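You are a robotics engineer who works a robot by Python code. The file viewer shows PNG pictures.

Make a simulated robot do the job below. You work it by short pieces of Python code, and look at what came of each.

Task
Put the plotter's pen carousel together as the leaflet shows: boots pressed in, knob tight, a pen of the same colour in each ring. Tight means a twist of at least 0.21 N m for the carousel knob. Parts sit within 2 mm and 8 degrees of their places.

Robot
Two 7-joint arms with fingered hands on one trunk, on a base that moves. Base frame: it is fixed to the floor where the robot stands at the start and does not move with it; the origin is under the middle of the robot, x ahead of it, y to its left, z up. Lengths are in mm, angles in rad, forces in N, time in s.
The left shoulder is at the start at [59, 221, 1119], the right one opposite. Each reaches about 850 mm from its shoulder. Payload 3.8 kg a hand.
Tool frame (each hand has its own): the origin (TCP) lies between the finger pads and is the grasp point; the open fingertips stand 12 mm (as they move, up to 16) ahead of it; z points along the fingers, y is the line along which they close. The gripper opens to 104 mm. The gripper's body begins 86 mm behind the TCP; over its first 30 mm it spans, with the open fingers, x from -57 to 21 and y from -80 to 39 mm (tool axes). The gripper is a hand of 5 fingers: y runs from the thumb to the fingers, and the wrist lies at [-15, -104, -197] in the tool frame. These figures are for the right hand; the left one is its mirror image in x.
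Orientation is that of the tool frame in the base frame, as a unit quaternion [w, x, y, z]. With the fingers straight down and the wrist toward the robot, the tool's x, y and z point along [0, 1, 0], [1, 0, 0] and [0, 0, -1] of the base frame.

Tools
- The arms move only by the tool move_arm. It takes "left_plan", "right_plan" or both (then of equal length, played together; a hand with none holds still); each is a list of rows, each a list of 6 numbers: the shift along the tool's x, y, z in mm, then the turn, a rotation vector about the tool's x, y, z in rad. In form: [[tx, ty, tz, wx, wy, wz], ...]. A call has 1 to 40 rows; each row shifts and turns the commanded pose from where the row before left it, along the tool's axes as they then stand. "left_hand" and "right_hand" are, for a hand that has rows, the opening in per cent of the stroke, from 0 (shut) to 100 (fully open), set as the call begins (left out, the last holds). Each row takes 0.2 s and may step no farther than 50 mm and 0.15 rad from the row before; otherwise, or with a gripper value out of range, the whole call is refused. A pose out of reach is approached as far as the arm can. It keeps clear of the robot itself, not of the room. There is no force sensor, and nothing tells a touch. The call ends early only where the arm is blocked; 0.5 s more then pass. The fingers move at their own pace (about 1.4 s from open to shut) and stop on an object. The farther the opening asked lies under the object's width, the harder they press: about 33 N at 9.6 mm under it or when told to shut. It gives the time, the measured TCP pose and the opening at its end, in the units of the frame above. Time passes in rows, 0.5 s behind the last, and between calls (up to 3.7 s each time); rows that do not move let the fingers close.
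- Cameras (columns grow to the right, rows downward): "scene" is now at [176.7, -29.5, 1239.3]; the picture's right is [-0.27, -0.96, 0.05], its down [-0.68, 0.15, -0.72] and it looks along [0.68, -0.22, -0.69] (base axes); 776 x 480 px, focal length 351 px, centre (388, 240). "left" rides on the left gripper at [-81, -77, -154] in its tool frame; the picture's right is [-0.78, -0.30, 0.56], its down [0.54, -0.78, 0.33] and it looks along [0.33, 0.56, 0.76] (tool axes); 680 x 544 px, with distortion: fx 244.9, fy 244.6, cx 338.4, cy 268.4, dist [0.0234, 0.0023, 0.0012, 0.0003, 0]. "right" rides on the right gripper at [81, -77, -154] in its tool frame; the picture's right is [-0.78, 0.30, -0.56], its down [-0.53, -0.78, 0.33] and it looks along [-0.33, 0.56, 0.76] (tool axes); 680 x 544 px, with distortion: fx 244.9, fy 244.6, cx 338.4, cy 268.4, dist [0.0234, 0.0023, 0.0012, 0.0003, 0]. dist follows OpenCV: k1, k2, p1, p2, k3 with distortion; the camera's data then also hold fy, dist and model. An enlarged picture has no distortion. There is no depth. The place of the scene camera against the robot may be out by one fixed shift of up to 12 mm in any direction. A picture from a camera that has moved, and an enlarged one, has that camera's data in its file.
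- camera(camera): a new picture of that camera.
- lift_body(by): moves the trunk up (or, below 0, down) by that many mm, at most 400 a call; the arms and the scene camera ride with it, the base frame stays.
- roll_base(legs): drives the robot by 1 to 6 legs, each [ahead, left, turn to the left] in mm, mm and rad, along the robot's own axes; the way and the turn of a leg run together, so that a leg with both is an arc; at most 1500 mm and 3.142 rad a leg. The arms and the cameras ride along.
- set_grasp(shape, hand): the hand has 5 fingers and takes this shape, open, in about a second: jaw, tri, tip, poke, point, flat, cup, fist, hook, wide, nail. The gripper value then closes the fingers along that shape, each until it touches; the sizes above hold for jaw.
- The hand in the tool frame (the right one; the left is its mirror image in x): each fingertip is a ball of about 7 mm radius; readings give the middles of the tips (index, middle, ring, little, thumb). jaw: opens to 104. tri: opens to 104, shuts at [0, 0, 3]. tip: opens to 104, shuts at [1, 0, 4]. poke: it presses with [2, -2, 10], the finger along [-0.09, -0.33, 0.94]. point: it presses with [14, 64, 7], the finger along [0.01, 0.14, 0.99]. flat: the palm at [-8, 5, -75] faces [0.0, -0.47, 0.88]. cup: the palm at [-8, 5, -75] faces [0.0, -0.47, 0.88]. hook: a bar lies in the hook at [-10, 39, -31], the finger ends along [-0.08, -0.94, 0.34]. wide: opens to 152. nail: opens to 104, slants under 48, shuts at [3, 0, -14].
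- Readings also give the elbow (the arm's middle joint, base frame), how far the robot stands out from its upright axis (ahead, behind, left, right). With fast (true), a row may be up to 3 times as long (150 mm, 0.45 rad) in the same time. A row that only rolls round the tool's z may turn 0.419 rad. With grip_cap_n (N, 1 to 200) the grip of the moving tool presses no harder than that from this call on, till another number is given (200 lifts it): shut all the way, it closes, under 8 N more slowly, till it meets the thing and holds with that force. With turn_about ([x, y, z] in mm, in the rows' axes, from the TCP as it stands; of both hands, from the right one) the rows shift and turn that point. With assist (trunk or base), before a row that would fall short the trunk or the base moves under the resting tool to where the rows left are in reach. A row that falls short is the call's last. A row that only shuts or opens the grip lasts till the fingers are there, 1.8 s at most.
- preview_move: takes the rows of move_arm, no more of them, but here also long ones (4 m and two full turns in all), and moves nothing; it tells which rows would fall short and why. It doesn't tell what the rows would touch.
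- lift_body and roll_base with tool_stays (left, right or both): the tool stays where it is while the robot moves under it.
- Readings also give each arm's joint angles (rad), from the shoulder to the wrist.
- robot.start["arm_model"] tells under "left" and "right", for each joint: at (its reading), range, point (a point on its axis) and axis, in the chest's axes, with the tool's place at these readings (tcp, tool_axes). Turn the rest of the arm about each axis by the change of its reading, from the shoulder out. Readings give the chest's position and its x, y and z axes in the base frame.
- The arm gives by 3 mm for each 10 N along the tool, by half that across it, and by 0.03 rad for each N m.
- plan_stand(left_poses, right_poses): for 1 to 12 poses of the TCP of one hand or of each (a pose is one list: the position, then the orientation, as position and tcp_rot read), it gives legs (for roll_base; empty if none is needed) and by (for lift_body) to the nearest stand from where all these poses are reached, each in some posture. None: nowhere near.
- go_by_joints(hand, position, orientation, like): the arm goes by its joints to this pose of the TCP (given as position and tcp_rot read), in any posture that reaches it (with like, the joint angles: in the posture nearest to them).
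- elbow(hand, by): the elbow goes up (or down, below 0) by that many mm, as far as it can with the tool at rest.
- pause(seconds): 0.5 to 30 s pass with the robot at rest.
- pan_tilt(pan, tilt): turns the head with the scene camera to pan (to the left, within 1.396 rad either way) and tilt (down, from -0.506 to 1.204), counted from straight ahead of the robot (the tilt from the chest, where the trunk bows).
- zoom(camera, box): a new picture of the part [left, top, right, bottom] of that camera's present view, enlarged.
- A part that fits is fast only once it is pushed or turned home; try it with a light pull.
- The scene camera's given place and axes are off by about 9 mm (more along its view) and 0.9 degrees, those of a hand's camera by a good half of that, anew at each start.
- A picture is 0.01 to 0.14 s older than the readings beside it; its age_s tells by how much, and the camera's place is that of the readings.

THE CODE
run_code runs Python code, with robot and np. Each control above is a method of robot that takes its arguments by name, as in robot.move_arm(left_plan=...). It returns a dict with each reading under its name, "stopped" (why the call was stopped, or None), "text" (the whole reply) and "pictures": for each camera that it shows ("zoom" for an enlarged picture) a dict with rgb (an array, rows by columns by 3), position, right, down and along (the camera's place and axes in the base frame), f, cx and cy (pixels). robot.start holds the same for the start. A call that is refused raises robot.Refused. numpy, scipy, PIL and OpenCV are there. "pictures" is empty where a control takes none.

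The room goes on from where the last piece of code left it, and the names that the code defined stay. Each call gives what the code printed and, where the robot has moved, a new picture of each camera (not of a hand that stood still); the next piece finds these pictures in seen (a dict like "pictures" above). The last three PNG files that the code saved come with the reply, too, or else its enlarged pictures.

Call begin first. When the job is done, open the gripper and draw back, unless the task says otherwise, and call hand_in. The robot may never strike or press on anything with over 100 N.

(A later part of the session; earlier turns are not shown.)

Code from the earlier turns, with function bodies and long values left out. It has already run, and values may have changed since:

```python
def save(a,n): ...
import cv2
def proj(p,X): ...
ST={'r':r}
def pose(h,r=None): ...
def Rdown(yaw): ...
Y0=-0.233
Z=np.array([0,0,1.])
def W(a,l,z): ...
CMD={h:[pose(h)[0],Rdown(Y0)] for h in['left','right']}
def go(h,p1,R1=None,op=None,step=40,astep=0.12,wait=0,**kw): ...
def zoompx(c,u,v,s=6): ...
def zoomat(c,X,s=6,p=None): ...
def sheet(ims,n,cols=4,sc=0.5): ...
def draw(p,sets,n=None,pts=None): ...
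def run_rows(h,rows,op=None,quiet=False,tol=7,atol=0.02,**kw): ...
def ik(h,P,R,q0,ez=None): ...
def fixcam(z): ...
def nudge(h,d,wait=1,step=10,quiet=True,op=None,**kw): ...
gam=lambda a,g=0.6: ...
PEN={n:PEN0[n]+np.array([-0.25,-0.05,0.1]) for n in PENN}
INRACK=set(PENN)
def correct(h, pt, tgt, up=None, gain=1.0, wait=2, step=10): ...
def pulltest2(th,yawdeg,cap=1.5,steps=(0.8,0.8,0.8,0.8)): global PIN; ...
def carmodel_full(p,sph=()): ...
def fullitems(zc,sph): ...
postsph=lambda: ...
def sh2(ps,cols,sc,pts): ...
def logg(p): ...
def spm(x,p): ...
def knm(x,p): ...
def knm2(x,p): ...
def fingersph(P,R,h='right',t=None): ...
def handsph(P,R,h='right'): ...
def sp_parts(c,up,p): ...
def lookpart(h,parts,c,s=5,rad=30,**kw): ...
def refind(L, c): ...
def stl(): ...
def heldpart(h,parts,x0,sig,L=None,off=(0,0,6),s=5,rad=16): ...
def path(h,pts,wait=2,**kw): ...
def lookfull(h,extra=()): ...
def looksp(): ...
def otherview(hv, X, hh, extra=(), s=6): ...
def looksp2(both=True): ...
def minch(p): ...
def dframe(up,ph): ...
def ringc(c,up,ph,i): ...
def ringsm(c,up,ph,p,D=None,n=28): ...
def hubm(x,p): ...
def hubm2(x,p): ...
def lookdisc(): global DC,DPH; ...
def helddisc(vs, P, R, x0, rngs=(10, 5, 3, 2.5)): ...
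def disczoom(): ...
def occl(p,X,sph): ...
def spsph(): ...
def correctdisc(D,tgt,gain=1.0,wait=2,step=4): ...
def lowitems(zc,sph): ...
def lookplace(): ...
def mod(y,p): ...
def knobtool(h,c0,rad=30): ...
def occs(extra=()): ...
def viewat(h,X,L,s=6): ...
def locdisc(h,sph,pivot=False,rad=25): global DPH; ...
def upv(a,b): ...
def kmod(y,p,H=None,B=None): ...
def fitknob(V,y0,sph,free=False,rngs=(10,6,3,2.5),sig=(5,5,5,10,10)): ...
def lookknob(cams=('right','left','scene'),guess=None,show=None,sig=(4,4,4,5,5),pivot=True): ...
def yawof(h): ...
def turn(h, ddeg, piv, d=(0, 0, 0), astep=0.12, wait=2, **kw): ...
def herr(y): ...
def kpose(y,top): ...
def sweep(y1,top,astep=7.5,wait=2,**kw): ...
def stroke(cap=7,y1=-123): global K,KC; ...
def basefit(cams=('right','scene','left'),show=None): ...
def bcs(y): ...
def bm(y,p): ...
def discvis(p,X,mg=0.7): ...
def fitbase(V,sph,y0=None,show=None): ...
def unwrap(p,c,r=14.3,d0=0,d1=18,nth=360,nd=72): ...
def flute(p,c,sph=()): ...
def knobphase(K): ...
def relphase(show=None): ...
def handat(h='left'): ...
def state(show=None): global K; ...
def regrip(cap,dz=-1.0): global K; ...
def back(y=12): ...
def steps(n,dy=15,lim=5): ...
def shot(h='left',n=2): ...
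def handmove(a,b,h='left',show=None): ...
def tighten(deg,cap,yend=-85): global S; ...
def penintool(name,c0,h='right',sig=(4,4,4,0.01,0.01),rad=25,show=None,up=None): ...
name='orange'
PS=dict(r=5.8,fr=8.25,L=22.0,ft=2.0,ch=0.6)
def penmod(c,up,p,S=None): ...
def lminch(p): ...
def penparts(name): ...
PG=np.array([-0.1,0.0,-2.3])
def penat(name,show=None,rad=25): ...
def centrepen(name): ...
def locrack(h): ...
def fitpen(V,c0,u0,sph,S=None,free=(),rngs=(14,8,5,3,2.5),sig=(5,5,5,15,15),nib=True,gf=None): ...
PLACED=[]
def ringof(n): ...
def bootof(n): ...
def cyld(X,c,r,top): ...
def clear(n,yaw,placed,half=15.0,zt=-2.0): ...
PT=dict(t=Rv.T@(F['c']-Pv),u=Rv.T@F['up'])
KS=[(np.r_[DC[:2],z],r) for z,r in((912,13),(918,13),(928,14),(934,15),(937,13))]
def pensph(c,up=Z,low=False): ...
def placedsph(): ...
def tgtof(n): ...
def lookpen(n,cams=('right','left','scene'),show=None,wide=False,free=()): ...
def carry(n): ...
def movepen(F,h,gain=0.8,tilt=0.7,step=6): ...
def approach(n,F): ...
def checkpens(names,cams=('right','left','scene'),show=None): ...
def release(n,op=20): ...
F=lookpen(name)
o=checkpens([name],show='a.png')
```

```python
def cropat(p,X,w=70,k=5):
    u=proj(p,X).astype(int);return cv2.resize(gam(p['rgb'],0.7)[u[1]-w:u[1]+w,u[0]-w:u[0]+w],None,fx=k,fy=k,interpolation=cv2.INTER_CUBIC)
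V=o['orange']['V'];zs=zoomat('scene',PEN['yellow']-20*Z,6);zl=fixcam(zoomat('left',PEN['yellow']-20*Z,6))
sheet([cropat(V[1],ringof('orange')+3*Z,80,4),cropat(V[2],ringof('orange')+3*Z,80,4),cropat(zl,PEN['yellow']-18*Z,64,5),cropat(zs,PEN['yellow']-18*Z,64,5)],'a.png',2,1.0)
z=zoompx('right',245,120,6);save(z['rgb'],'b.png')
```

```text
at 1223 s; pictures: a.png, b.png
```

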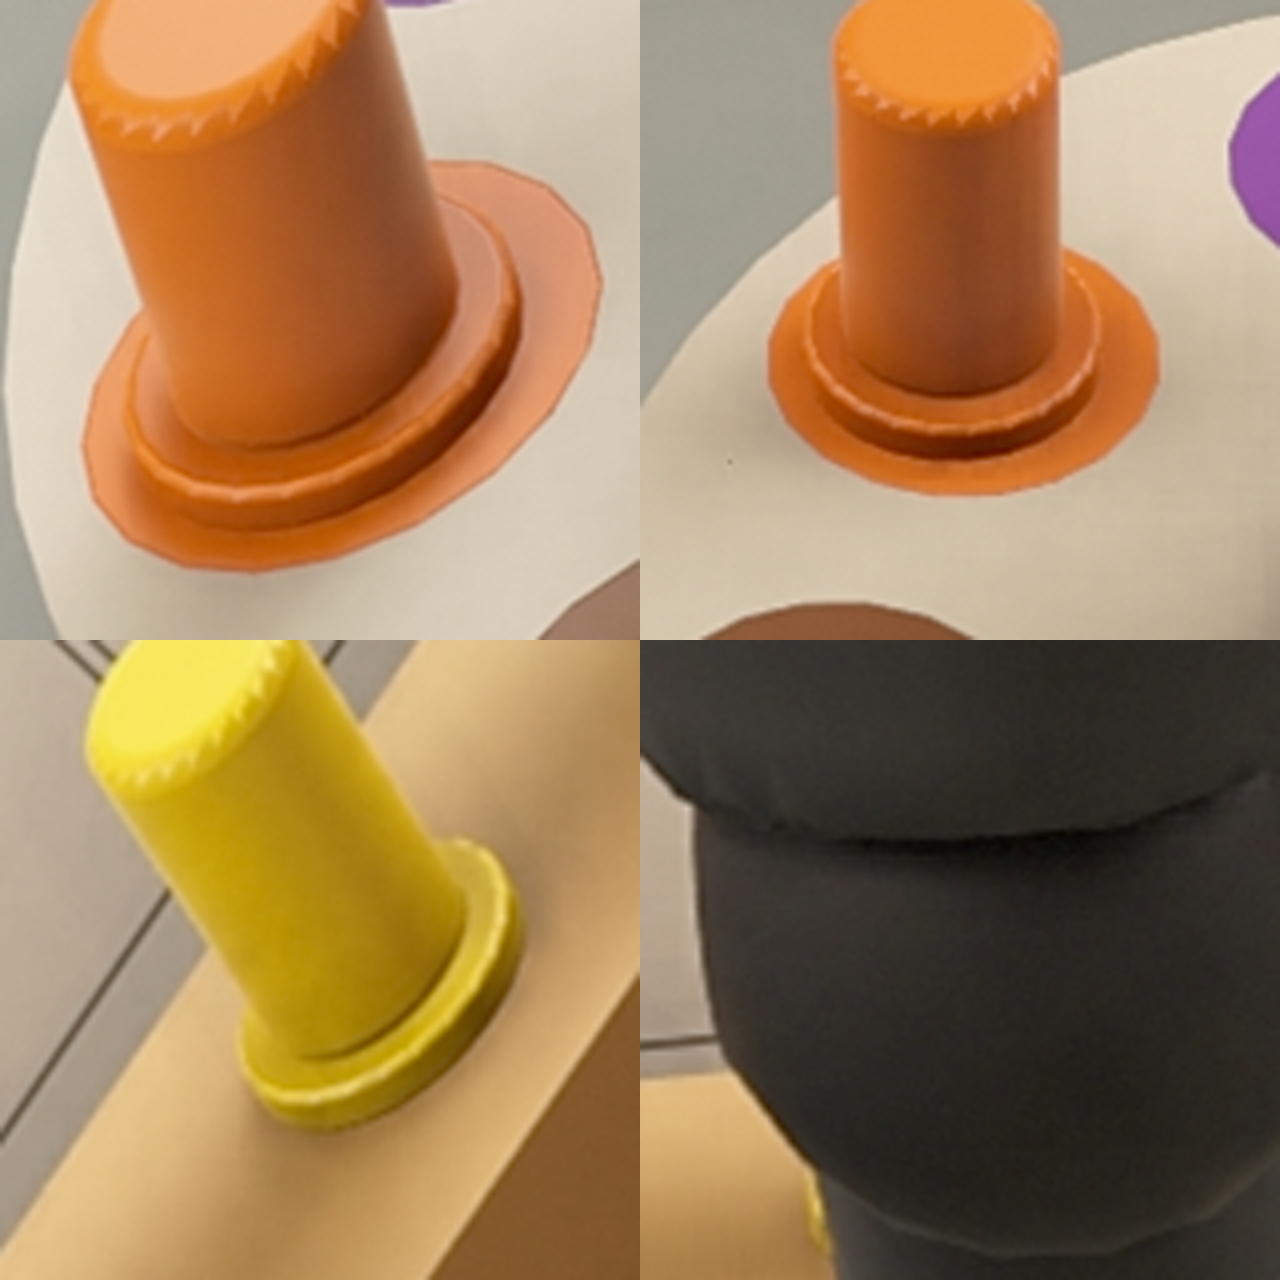

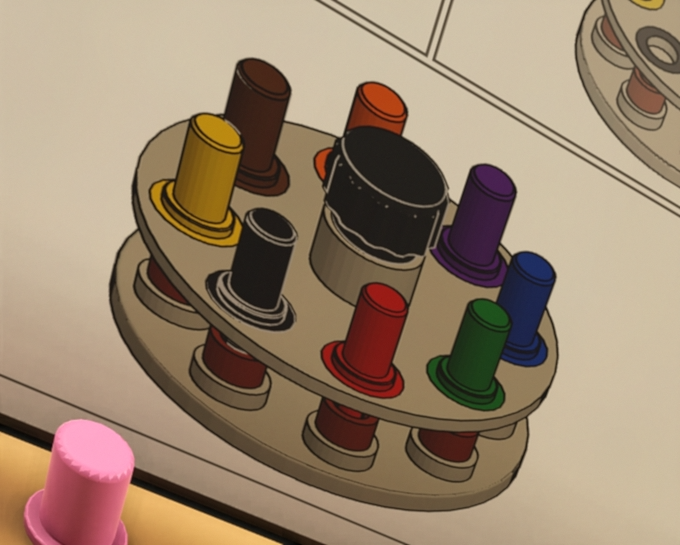

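```python
PS.update(L=22.7)
def pick(n,yaw=17):
    p,R=CMD['right'];R1=Rdown(Y0+np.radians(yaw));t=PEN[n]
    run_rows('right',[[0.]*6],op=22,quiet=True) if ST['r']['right_opening']<17 else None
    path('right',[(np.r_[p[:2],max(p[2],985)],None,20),(np.r_[t[:2]+0.15*(p-t)[:2],985],R1,32),(t+[0,0,22],None,16)],wait=2,quiet=True)
    H=centrepen(n);assert H['inl']>0.6*H['n'] and abs(H['x'][0]-PG[0])<0.8,'not centred'
    r=run_rows('right',[[0.]*6]*6,op=0,quiet=True,grip_cap_n=3);print('   grip',r['right_opening'],r['right_fingertips'][0],r['right_fingertips'][4])
    H=penat(n,'b.png',rad=10);assert 2<r['right_opening']<8
    p,R=CMD['right'];r=path('right',[(p+[0,0,24],None,5),(p+[0,0,48],None,10)],wait=1,quiet=True);INRACK.discard(n)
    P,R=pose('right');H2=penintool(n,P+R@H['x'][:3],sig=(1.5,1.5,0.5,0.05,0.05),rad=8,show='b.png')
    PT.update(t=H2['x'][:3].copy(),u=H2['R'].T@H2['up']);print('   grip',r['right_opening'],r['right_fingertips'][0],r['right_fingertips'][4])
    assert 2<r['right_opening']<8 and H2['inl']>0.5*H2['n']
name='purple';pick(name,25)
r=carry(name);F=lookpen(name,show='a.png',wide=True)
```

```text
purple in tool [-1.34  2.15 23.57] tilt% [-0.7  0.2] world-exp [ 0.35  0.13 -0.  ] 0.26 64 73
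   purple in tool [-0.19 -1.03 -2.46] tilt% [-0.5  0.4] world-exp [ 0.5  -0.32 -0.  ] 0.32 56 66
   purple in tool [-0.07 -1.03 -2.36] tilt% [-0.5  0.3] world-exp [ 0.56 -0.31 -0.  ] 0.28 57 67
   purple in tool [-0.41  0.35 -1.46] tilt% [-0.4  0.3] world-exp [-0.34 -0.44 -0.  ] 0.28 58 68
   grip 6.8 [0.9, 12.9, 4.5] [0.4, -11.6, 2.8]
   purple in tool [-0.63  0.74 -1.26] tilt% [1.8 0.1] world-exp [ 0.12 -0.4   0.  ] 0.24 46 53
   purple in tool [-0.72  1.06 -1.09] tilt% [5.5 2.1] world-exp [-0.2  -0.35  0.02] 0.23 48 50
   grip 6.8 [0.9, 12.9, 4.5] [0.4, -11.6, 2.8]
 t 1236.3 off [-1.63  1.96] flange up 34.08 tilt% [0.4 0.1] tool [-0.88  1.28 -0.84] 0.32 153 177 | {'right': (209, 209), 'left': (173, 182), 'scene': (190, 190)} hand-cmd [-1.77  1.88  1.18] op 6.8
at 1236 s; pictures: scene, right, b.png, a.png
```

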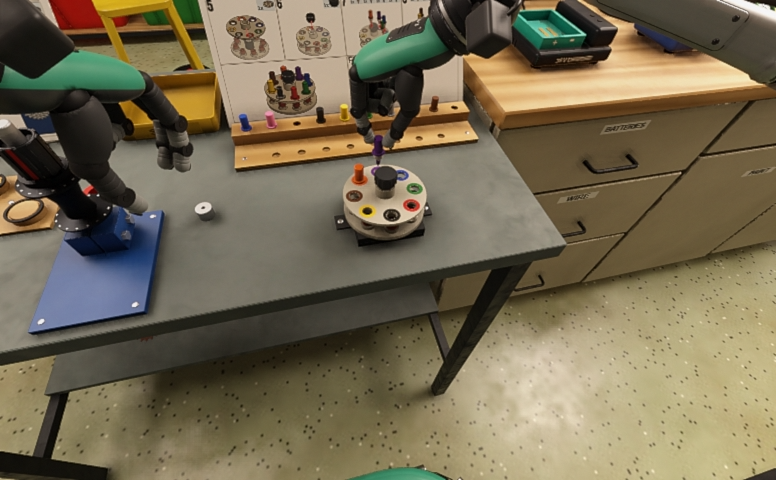

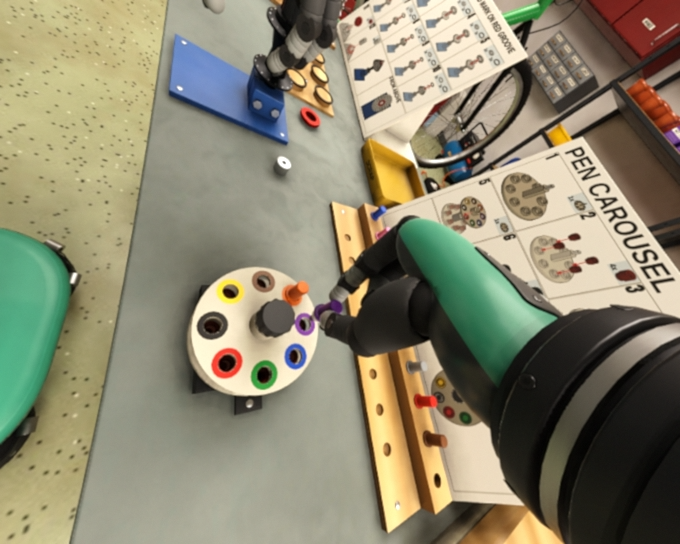

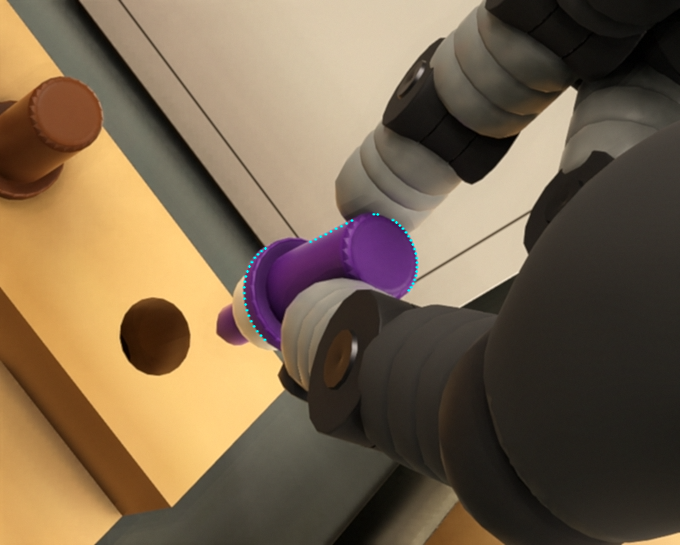

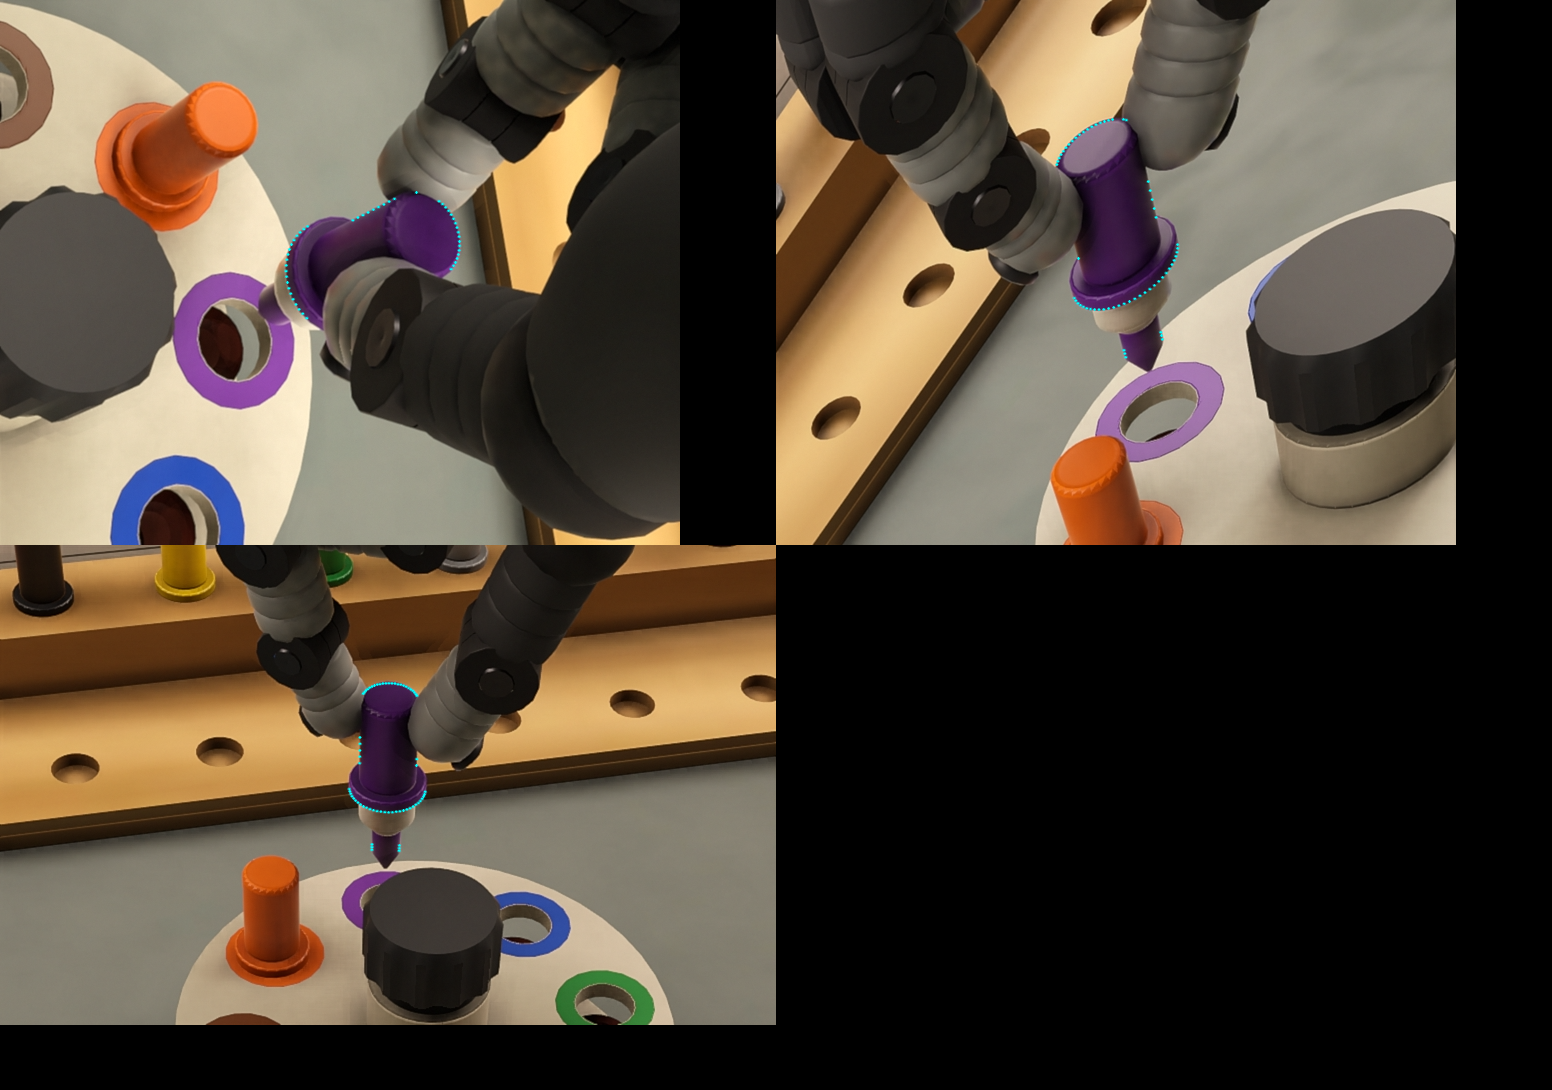

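```python
def seat(n,F,op=18):
    F=approach(n,F);assert np.linalg.norm(F['e'])<1.0,'off centre'
    for h in(7,3,0):
        t0=PT['t'][2];movepen(F,h,0.5,0,3);F=lookpen(n,show='a.png')
        assert np.abs(F['y'][3:5]).max()<9 and PT['t'][2]>t0-1.0 and F['h']<h+1.8,'pen caught'
    nudge('right',np.r_[-0.3*F['e'],-0.6-max(F['h'],0)],wait=2);F=lookpen(n)
    release(n,op);return checkpens(PLACED[-2:],show='a.png')
o=seat(name,F)
```

```text
t 1237.2 off [-0.42 -0.07] flange up 24.16 tilt% [0.6 0.3] tool [-0.85  1.24 -0.9 ] 0.27 151 164 | {'right': (205, 207), 'left': (166, 180), 'scene': (188, 188)} hand-cmd [-2.08  1.9   0.28] op 6.8
 t 1238.1 off [ 0.03 -0.57] flange up 14.0 tilt% [0.3 0.2] tool [-0.84  1.19 -0.95] 0.24 144 153 | {'right': (200, 201), 'left': (159, 176), 'scene': (187, 187)} hand-cmd [-2.01  1.37  1.24] op 6.8
 t 1238.9 off [ 0.12 -0.46] flange up 12.57 tilt% [0.2 0.2] tool [-0.87  1.22 -0.92] 0.28 139 149 | {'right': (197, 198), 'left': (160, 176), 'scene': (187, 187)} hand-cmd [-1.97  1.09  1.34] op 6.8
 t 1239.8 off [-0.18 -0.03] flange up 6.63 tilt% [-0.1  0.6] tool [-0.77  1.16 -1.02] 0.35 121 135 | {'right': (194, 194), 'left': (157, 173), 'scene': (185, 185)} hand-cmd [-2.22  1.38  0.87] op 6.8
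 t 1240.7 off [-0.02  0.05] flange up 3.17 tilt% [-1.3  3.3] tool [-0.7   1.13 -1.15] 0.31 130 139 | {'right': (193, 193), 'left': (159, 173), 'scene': (185, 185)} hand-cmd [-2.43  2.31  0.91] op 6.7
 t 1241.7 off [-0.43  0.34] flange up 0.02 tilt% [0.3 0.8] tool [-0.99  1.16 -1.34] 0.31 113 128 | {'right': (191, 191), 'left': (155, 169), 'scene': (185, 185)} hand-cmd [-2.58  1.99  0.74] op 6.7
 t 1242.3 off [-0.44  0.45] flange up -0.12 tilt% [ 1.1 -0.5] tool [-1.13  1.19 -1.68] 0.37 116 132 | {'right': (191, 191), 'left': (155, 170), 'scene': (185, 185)} hand-cmd [-2.55  1.92  0.9 ] op 6.7
   tips [0.0, 16.5, 3.6] [0.3, -17.1, 2.2]
   orange flange-ring [ 0.12  0.56 -0.46] tilt deg 0.9 [ 1.43 -0.4 ] 0.26 180 191 ['right', 'left', 'scene']
   purple flange-ring [-0.07  0.58 -0.36] tilt deg 0.7 [ 1.13 -0.55] 0.34 146 164 ['right', 'left', 'scene']
at 1246 s; pictures: scene, right, a.png
```

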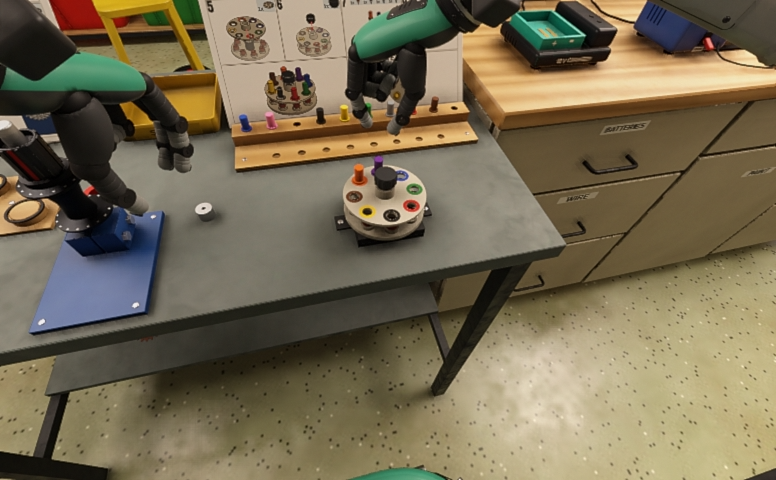

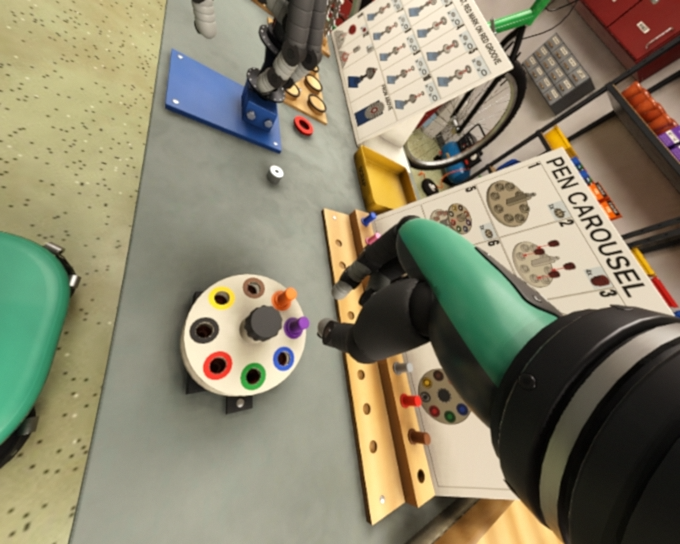

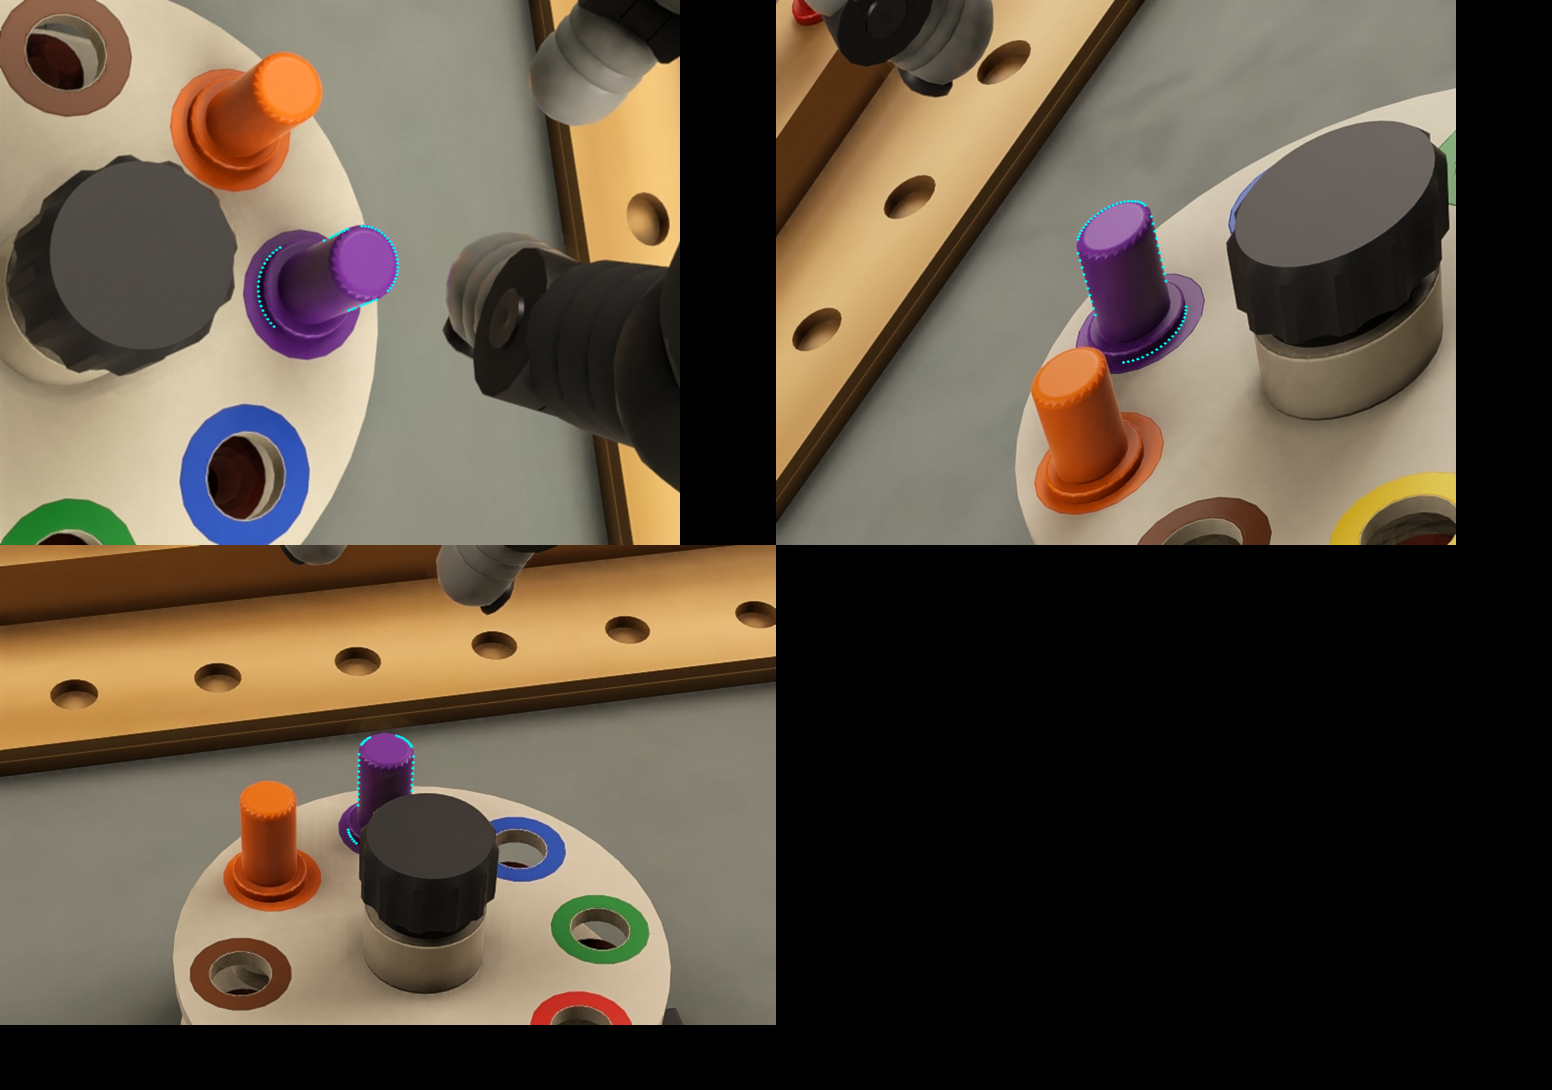

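```python
go('left',W(395,125,1000),Rdown(Y0-0.45),step=20,quiet=True)
q,e,mg,el=ik('right',PEN['blue'],Rdown(Y0+np.radians(30)),np.array(ST['r']['right_joint angles']));print(q,e,mg,el)
name='blue';pick(name,30)
r=carry(name);F=lookpen(name,show='a.png',wide=True)
```

```text
[ 1.72  0.12 -1.55  0.95  1.32 -0.96  0.38] 0.0008894709148347619 0.5188604234586349 [ 351.71 -226.21 1112.06]
   blue in tool [-1.8   1.04 22.35] tilt% [-0.3 -0.2] world-exp [-1.26 -0.21  0.  ] 0.19 53 56
   blue in tool [ 0.18  1.05 -2.17] tilt% [-0.3  0.2] world-exp [ 0.58  0.72 -0.  ] 0.22 51 66
   blue in tool [-0.31 -0.61 -2.31] tilt% [-0.2  0.1] world-exp [ 0.37 -0.1  -0.  ] 0.21 50 64
   grip 6.7 [0.4, 12.2, 4.0] [-0.4, -11.3, 2.6]
   blue in tool [ 0.1   0.65 -2.14] tilt% [1.3 0.6] world-exp [ 1.37  0.4  -0.  ] 0.35 45 50
   blue in tool [ 0.24  0.91 -2.48] tilt% [5.3 1.1] world-exp [ 0.2   1.05 -0.02] 0.17 47 52
   grip 6.6 [0.4, 12.2, 4.0] [-0.4, -11.3, 2.6]
 t 1259.0 off [-2.48  1.93] flange up 34.52 tilt% [ 0.8 -0.2] tool [ 0.07  1.16 -2.4 ] 0.3 134 171 | {'right': (202, 202), 'left': (157, 172), 'scene': (186, 186)} hand-cmd [-2.46  2.03  0.07] op 6.6
at 1259 s; pictures: scene, right, left, b.png, a.png
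```

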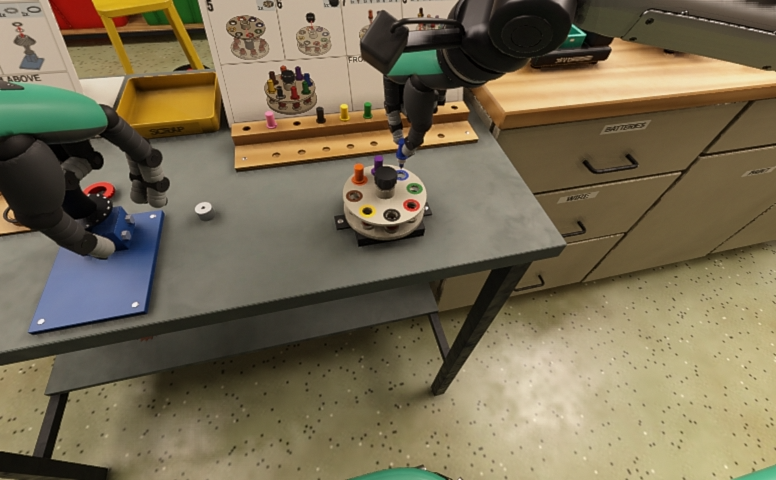

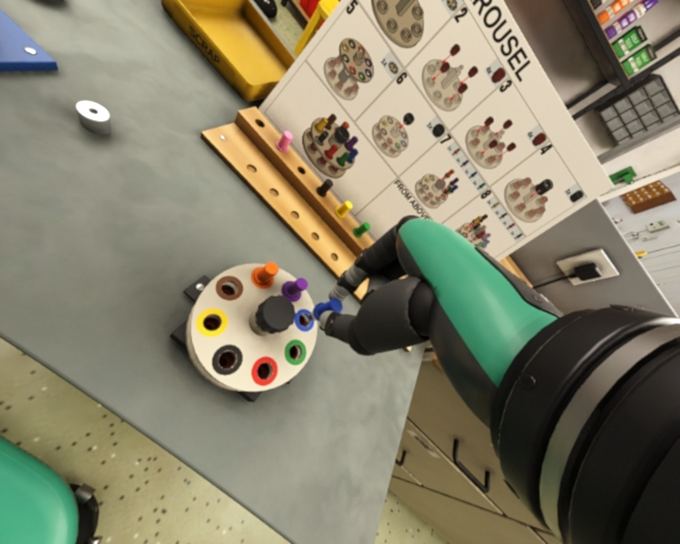

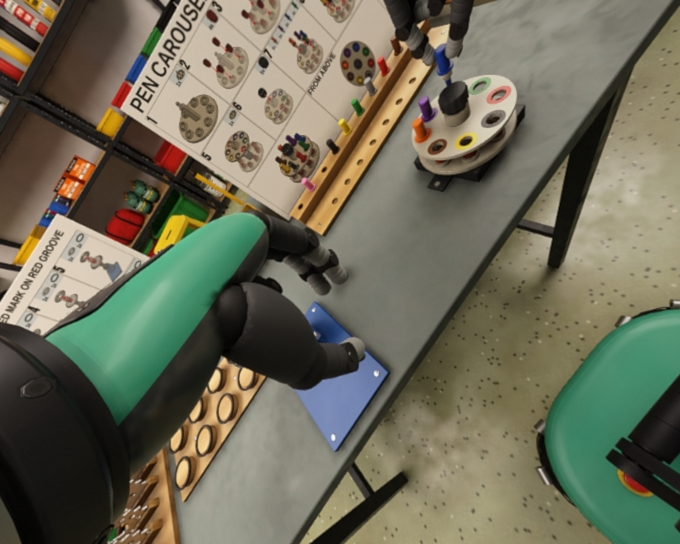

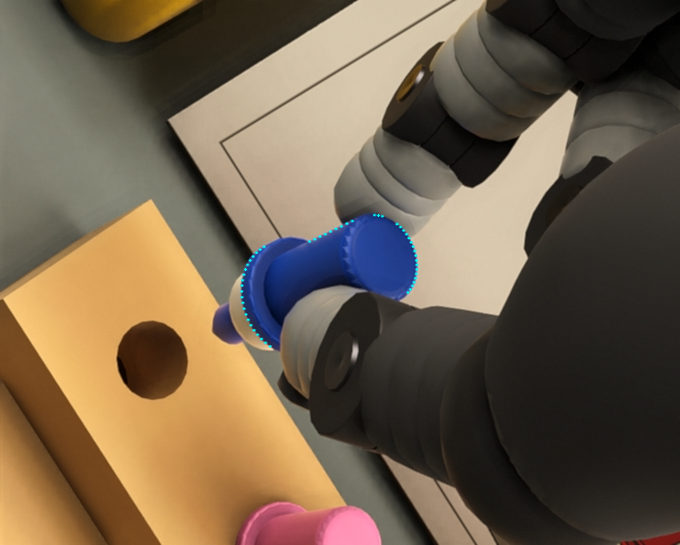

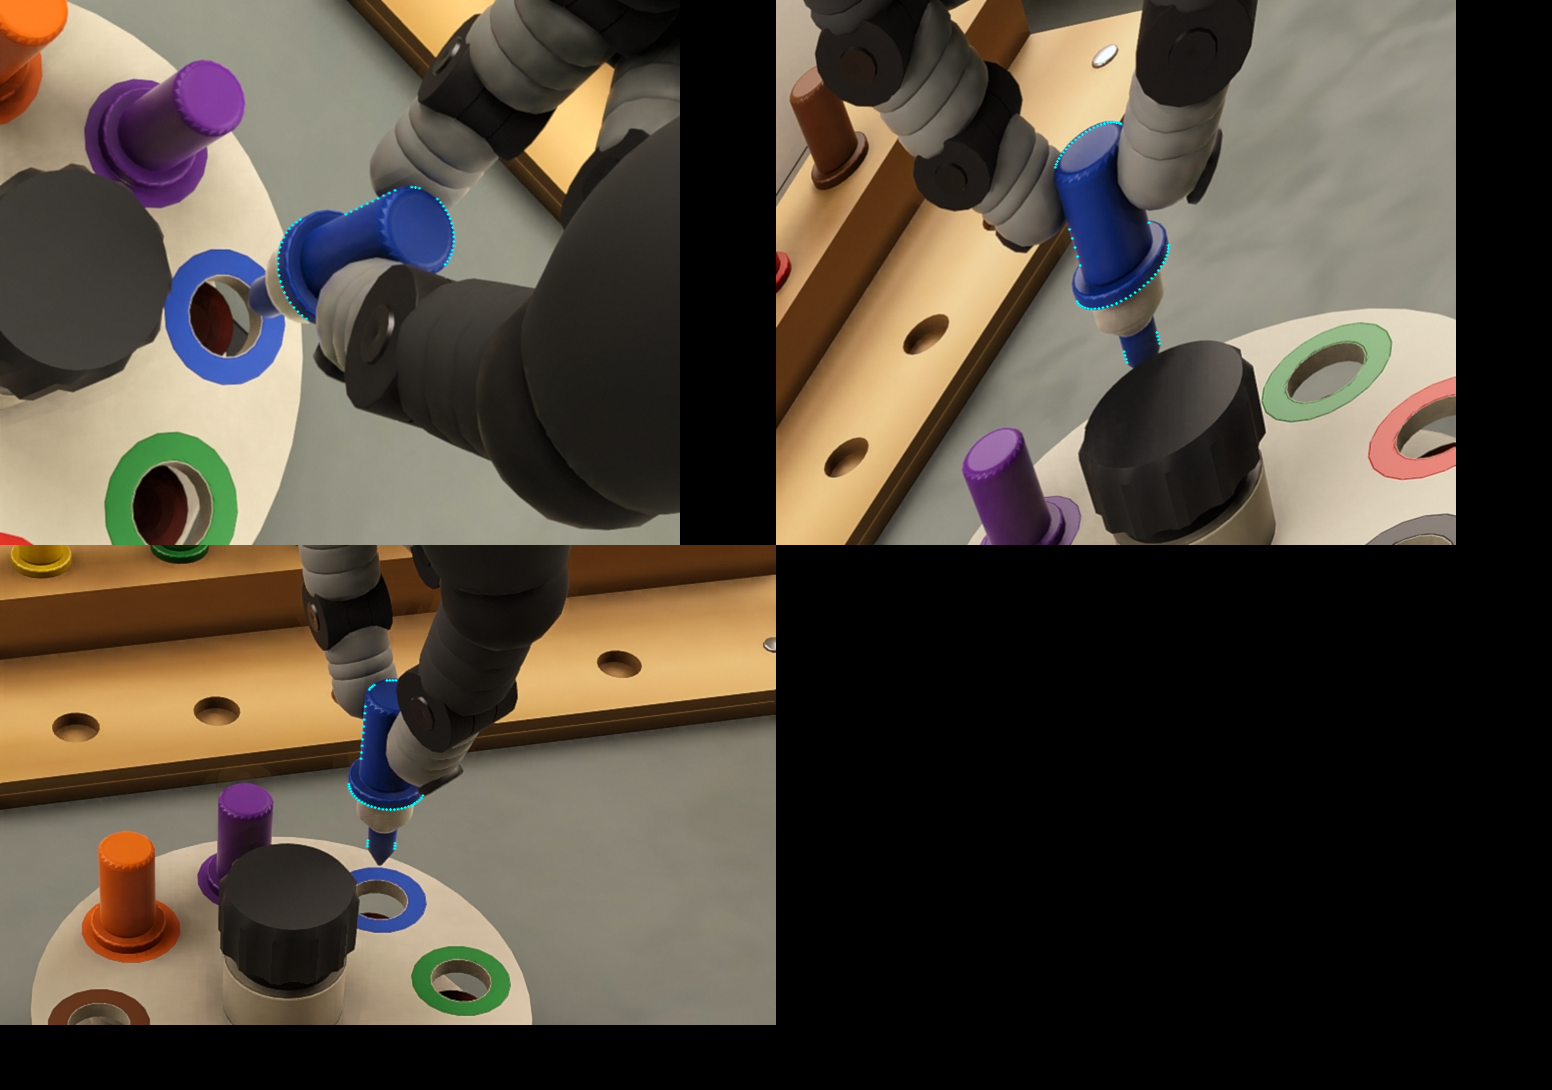

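```python
o=seat(name,F)
name='green';pick(name,15)
r=carry(name);F=lookpen(name,show='a.png',wide=True)
```

```text
t 1259.9 off [ 0.7  -0.86] flange up 26.32 tilt% [ 1.2 -0.3] tool [-0.04  1.25 -2.23] 0.31 128 151 | {'right': (202, 202), 'left': (153, 172), 'scene': (184, 184)} hand-cmd [-1.73  1.24  1.55] op 6.6
 t 1261.0 off [0.7  1.06] flange up 12.84 tilt% [0.3 0.7] tool [ 0.11  1.09 -2.48] 0.3 121 138 | {'right': (189, 189), 'left': (163, 172), 'scene': (181, 181)} hand-cmd [-1.03  2.57  1.16] op 6.6
 t 1261.7 off [-0.08 -0.72] flange up 11.62 tilt% [0.4 0.8] tool [ 0.13  1.1  -2.52] 0.28 119 134 | {'right': (190, 191), 'left': (162, 172), 'scene': (180, 180)} hand-cmd [-1.29  1.55  0.24] op 6.6
 t 1262.4 off [-0.25  0.58] flange up 13.26 tilt% [0.1 0.7] tool [ 0.14  1.06 -2.55] 0.32 122 139 | {'right': (190, 191), 'left': (162, 172), 'scene': (180, 180)} hand-cmd [-1.64  2.26  0.97] op 6.6
 t 1263.1 off [-0.47 -0.37] flange up 12.81 tilt% [0.1 1. ] tool [ 0.23  0.99 -2.65] 0.31 126 142 | {'right': (191, 191), 'left': (162, 172), 'scene': (180, 180)} hand-cmd [-1.91  1.75  1.19] op 6.6
 t 1263.8 off [-0.4   0.89] flange up 12.08 tilt% [-0.   1.1] tool [ 0.18  1.01 -2.6 ] 0.29 118 134 | {'right': (189, 189), 'left': (159, 172), 'scene': (180, 180)} hand-cmd [-2.22  2.83  0.82] op 6.6
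 t 1264.7 off [-0.04 -0.15] flange up 7.71 tilt% [0.2 1.1] tool [ 0.17  1.02 -2.6 ] 0.28 115 128 | {'right': (186, 186), 'left': (160, 172), 'scene': (178, 178)} hand-cmd [-2.03  2.23  1.52] op 6.6
 t 1265.6 off [ 0.1  -0.14] flange up 2.2 tilt% [-1.7  2. ] tool [ 0.24  0.94 -2.6 ] 0.23 114 125 | {'right': (184, 184), 'left': (163, 172), 'scene': (175, 175)} hand-cmd [-2.44  2.4   0.73] op 6.6
 t 1266.3 off [-0.45 -0.71] flange up 0.12 tilt% [1.3 3.6] tool [ 0.28  1.21 -2.69] 0.37 87 112 | {'right': (181, 181), 'left': (161, 172), 'scene': (174, 174)} hand-cmd [-2.25  2.21  0.75] op 6.6
 t 1267.0 off [-0.5  -0.76] flange up 0.09 tilt% [2.1 3.6] tool [ 0.26  1.22 -2.74] 0.39 86 113 | {'right': (183, 183), 'left': (161, 172), 'scene': (174, 174)} hand-cmd [-2.2   1.96  1.39] op 6.6
   tips [-0.2, 17.1, 4.3] [-0.2, -17.8, 3.3]
   purple flange-ring [-0.06  0.63 -0.43] tilt deg 0.9 [ 1.11 -1.  ] 0.34 147 175 ['right', 'left', 'scene']
   blue flange-ring [ 0.36  0.26 -0.23] tilt deg 0.8 [ 0.8  -1.14] 0.31 153 167 ['right', 'left', 'scene']
   green in tool [-2.3   0.49 24.59] tilt% [-0.3 -0.5] world-exp [0.2  0.01 0.  ] 0.22 63 67
   green in tool [ 0.68  2.13 -2.69] tilt% [-0.1 -0.6] world-exp [ 0.43 -0.18 -0.  ] 0.18 68 70
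   green in tool [-0.18  1.18 -3.42] tilt% [-0.2 -0.4] world-exp [-0.02  0.47  0.  ] 0.19 65 66
   green in tool [-1.3   0.18 -2.62] tilt% [-0.2 -0.7] world-exp [0.65 0.19 0.  ] 0.22 63 65
   green in tool [-0.64 -1.09 -2.13] tilt% [-0.1 -0.4] world-exp [-0.32 -0.29 -0.  ] 0.2 60 64
   green in tool [ 0.17 -0.86 -2.6 ] tilt% [-0.2 -0.2] world-exp [ 0.56  0.19 -0.  ] 0.22 63 66
   grip 6.0 [1.2, 10.9, 4.6] [0.3, -13.3, 3.2]
   green in tool [-0.4  -0.06 -1.93] tilt% [-0.5 -1. ] world-exp [-0.    0.05  0.  ] 0.3 37 42
   green in tool [-0.58 -0.06 -1.81] tilt% [-0.7 -1.6] world-exp [0.99 0.53 0.02] 0.3 41 46
   grip 5.9 [1.2, 10.9, 4.6] [0.3, -13.3, 3.2]
 t 1289.7 off [-1.63  5.21] flange up 36.1 tilt% [ 2.8 -3.1] tool [ 0.18  0.11 -2.49] 0.31 129 141 | {'right': (198, 199), 'left': (163, 172), 'scene': (178, 178)} hand-cmd [-1.4   3.77  1.61] op 7.3
at 1290 s; pictures: scene, right, b.png, a.png
```

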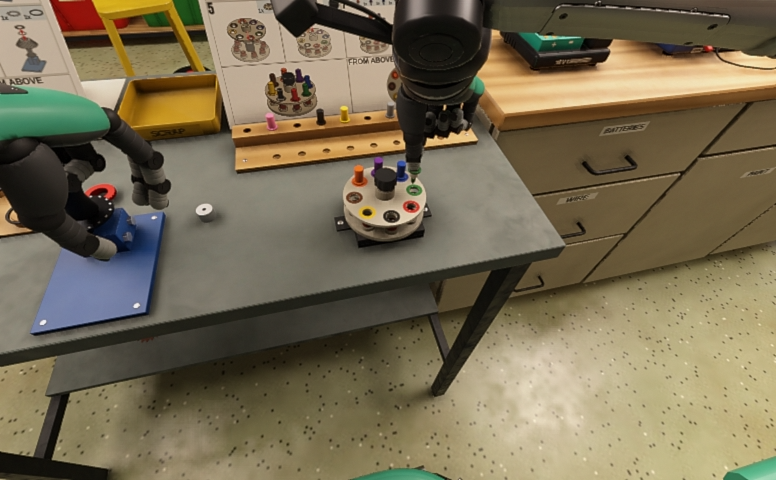

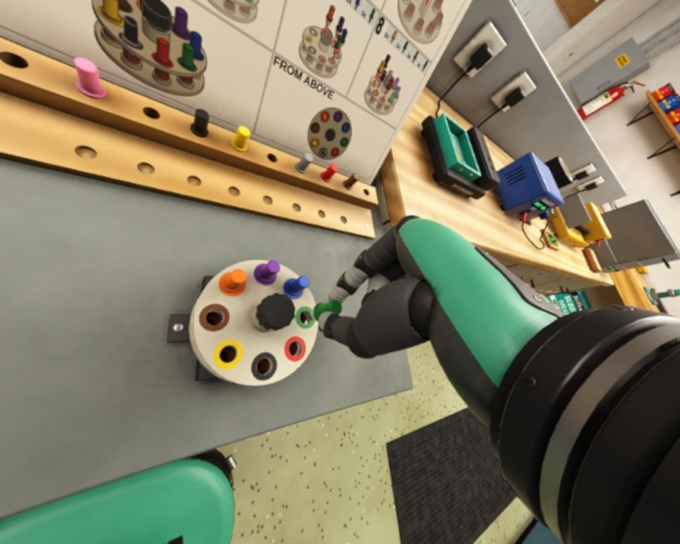

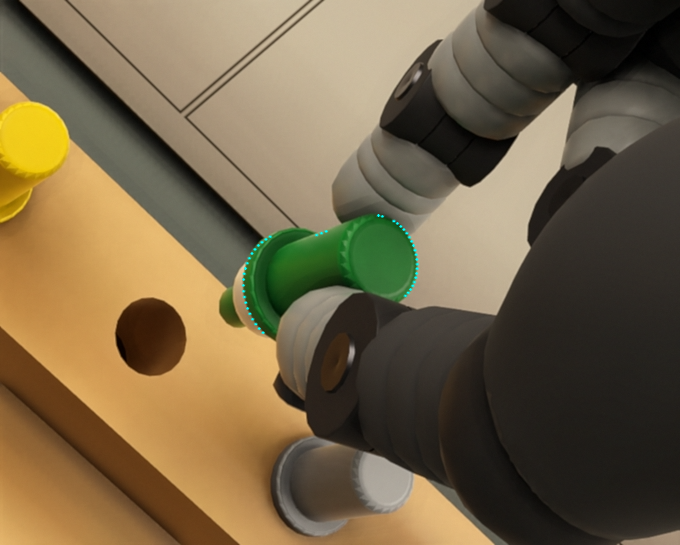

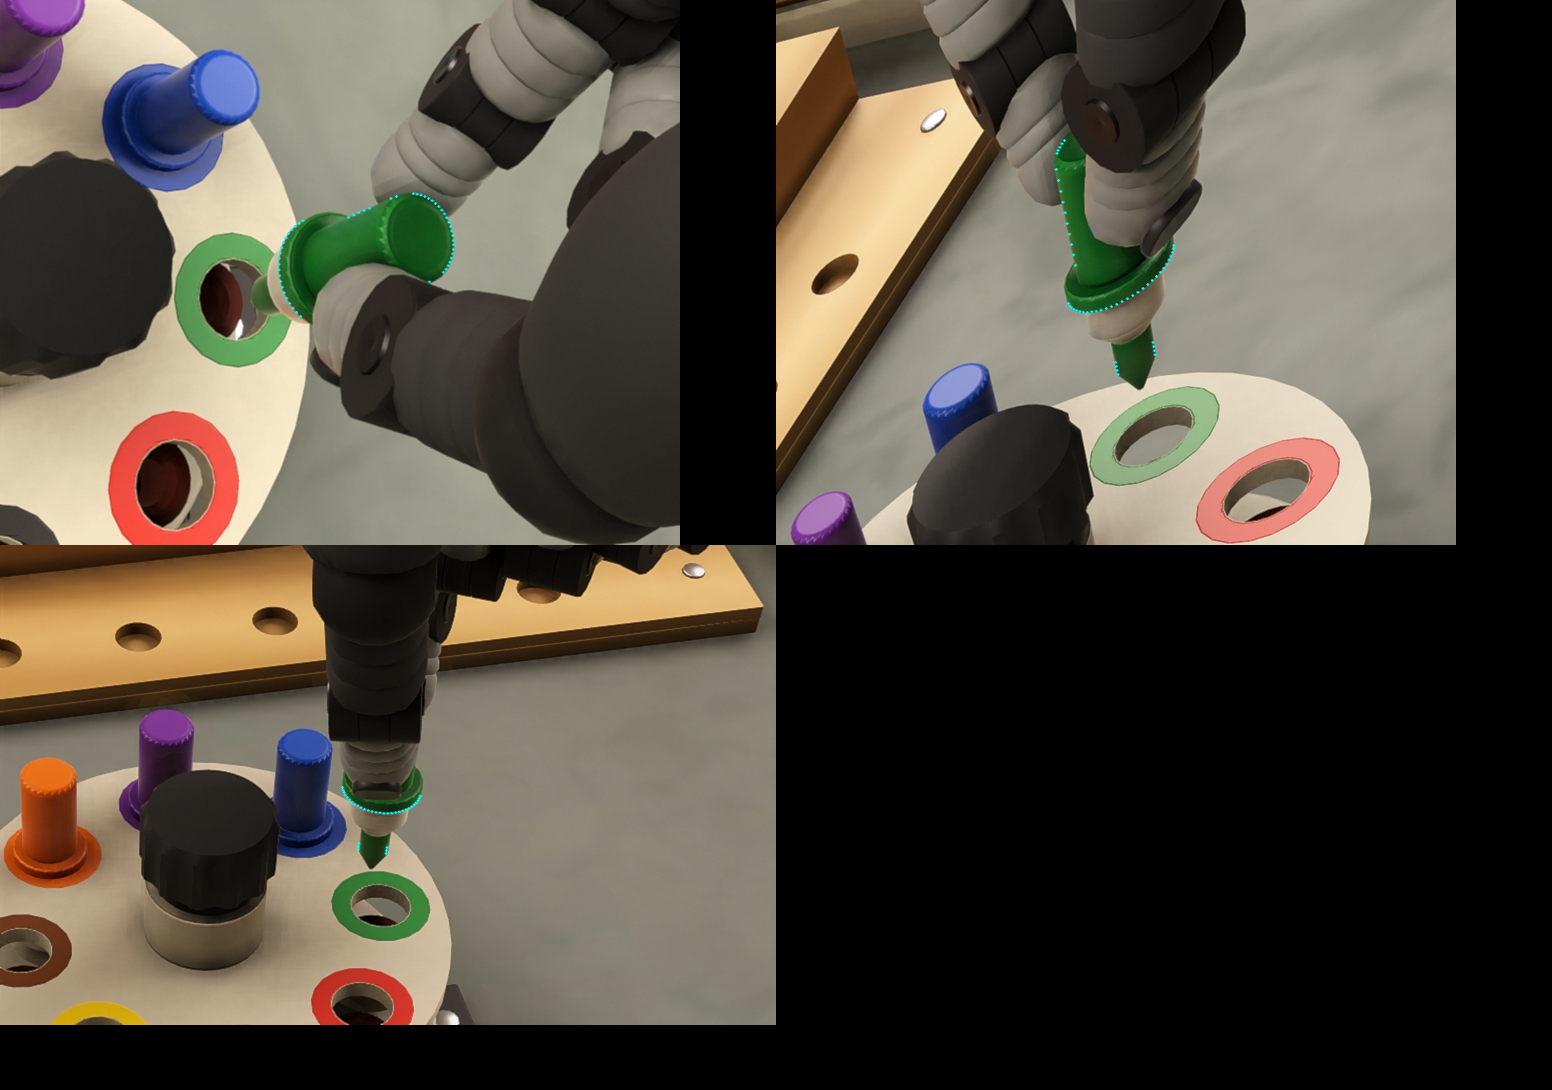

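```python
def approach(n,F):
    movepen(F,25,0.9);F=lookpen(n)
    for i in range(3):
        if np.linalg.norm(F['e'])<1.3: break
        movepen(F,25,0.6);F=lookpen(n)
    movepen(F,13,0.5);F=lookpen(n,show='a.png')
    for i in range(5):
        if np.linalg.norm(F['e'])<0.65: break
        movepen(F,12.5,0.45);F=lookpen(n,show='a.png')
    return F
o=seat(name,F)
name='yellow';pick(name,20)
r=carry(name);F=lookpen(name,show='a.png',wide=True)
```

```text
t 1290.5 off [-2.23 -0.98] flange up 24.53 tilt% [ 3.6 -2.9] tool [-0.26  0.05 -2.23] 0.25 124 136 | {'right': (196, 196), 'left': (160, 170), 'scene': (175, 175)} hand-cmd [-2.25  1.93  1.38] op 5.8
 t 1291.3 off [-0.16 -0.03] flange up 24.83 tilt% [ 1.  -0.8] tool [-0.29  0.03 -2.2 ] 0.27 125 133 | {'right': (193, 193), 'left': (158, 169), 'scene': (175, 175)} hand-cmd [-1.53  2.34  1.2 ] op 5.9
 t 1292.2 off [-0.55 -0.25] flange up 13.22 tilt% [-0.1 -0. ] tool [-0.15  0.08 -2.18] 0.23 117 125 | {'right': (187, 187), 'left': (153, 167), 'scene': (168, 168)} hand-cmd [-2.21  2.1   1.44] op 5.4
 t 1293.3 off [0.1  0.52] flange up 7.09 tilt% [-1.3  0.6] tool [ 0.54 -0.25 -2.3 ] 0.32 109 117 | {'right': (180, 180), 'left': (152, 164), 'scene': (162, 162)} hand-cmd [-2.46  2.22  1.44] op 5.3
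 t 1294.2 off [0.15 0.07] flange up 2.75 tilt% [-0.6  2.5] tool [ 0.62 -0.4  -2.47] 0.29 95 107 | {'right': (179, 179), 'left': (155, 162), 'scene': (161, 161)} hand-cmd [-2.06  2.45  1.03] op 5.3
 t 1295.0 off [-0.36  1.07] flange up 0.81 tilt% [-1.6 -1.1] tool [ 0.53 -0.27 -2.35] 0.26 67 74 | {'right': (175, 175), 'left': (154, 160), 'scene': (156, 156)} hand-cmd [-2.86  2.5   1.94] op 5.3
 t 1295.7 off [-0.46  1.06] flange up 0.2 tilt% [-1.5 -4.4] tool [ 0.13  0.01 -2.7 ] 0.27 65 79 | {'right': (180, 180), 'left': (148, 162), 'scene': (160, 160)} hand-cmd [-2.88  2.21  2.37] op 4.7
   tips [0.1, 17.5, 4.4] [0.1, -16.0, 1.4]
   blue flange-ring [ 0.54  0.19 -0.34] tilt deg 1.1 [ 0.8  -1.66] 0.32 146 165 ['right', 'left', 'scene']
   green flange-ring [ 0.31  0.06 -0.17] tilt deg 1.2 [-1.59 -1.38] 0.32 161 184 ['right', 'left', 'scene']
   yellow in tool [-1.64  1.18 22.72] tilt% [-0.5 -0.2] world-exp [ 0.21  1.23 -0.  ] 0.19 55 59
   yellow in tool [-0.51  0.31 -1.04] tilt% [-0.4 -0.3] world-exp [ 0.15  0.1  -0.  ] 0.3 57 66
   yellow in tool [ 0.05 -0.48 -2.46] tilt% [-1.1  0.3] world-exp [-0.74  0.62 -0.  ] 0.32 48 66
   grip 7.0 [0.8, 13.0, 4.8] [-0.8, -10.2, 2.9]
   yellow in tool [-0.04  0.84 -2.36] tilt% [ 1.4 -0.6] world-exp [0.47 0.68 0.  ] 0.35 36 54
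   yellow in tool [-0.26  1.05 -2.21] tilt% [1.9 0.5] world-exp [ 0.79 -0.57 -0.07] 0.36 53 57
   grip 7.0 [0.8, 13.0, 4.8] [-0.8, -10.2, 2.9]
 t 1311.3 off [-5.06  3.08] flange up 34.65 tilt% [ 1.6 -1.4] tool [-1.01  1.81 -1.09] 0.55 121 166 | {'right': (111, 111), 'left': (127, 138), 'scene': (150, 150)} hand-cmd [-5.63  2.93  1.53] op 7.0
at 1311 s; pictures: scene, right, b.png, a.png
```

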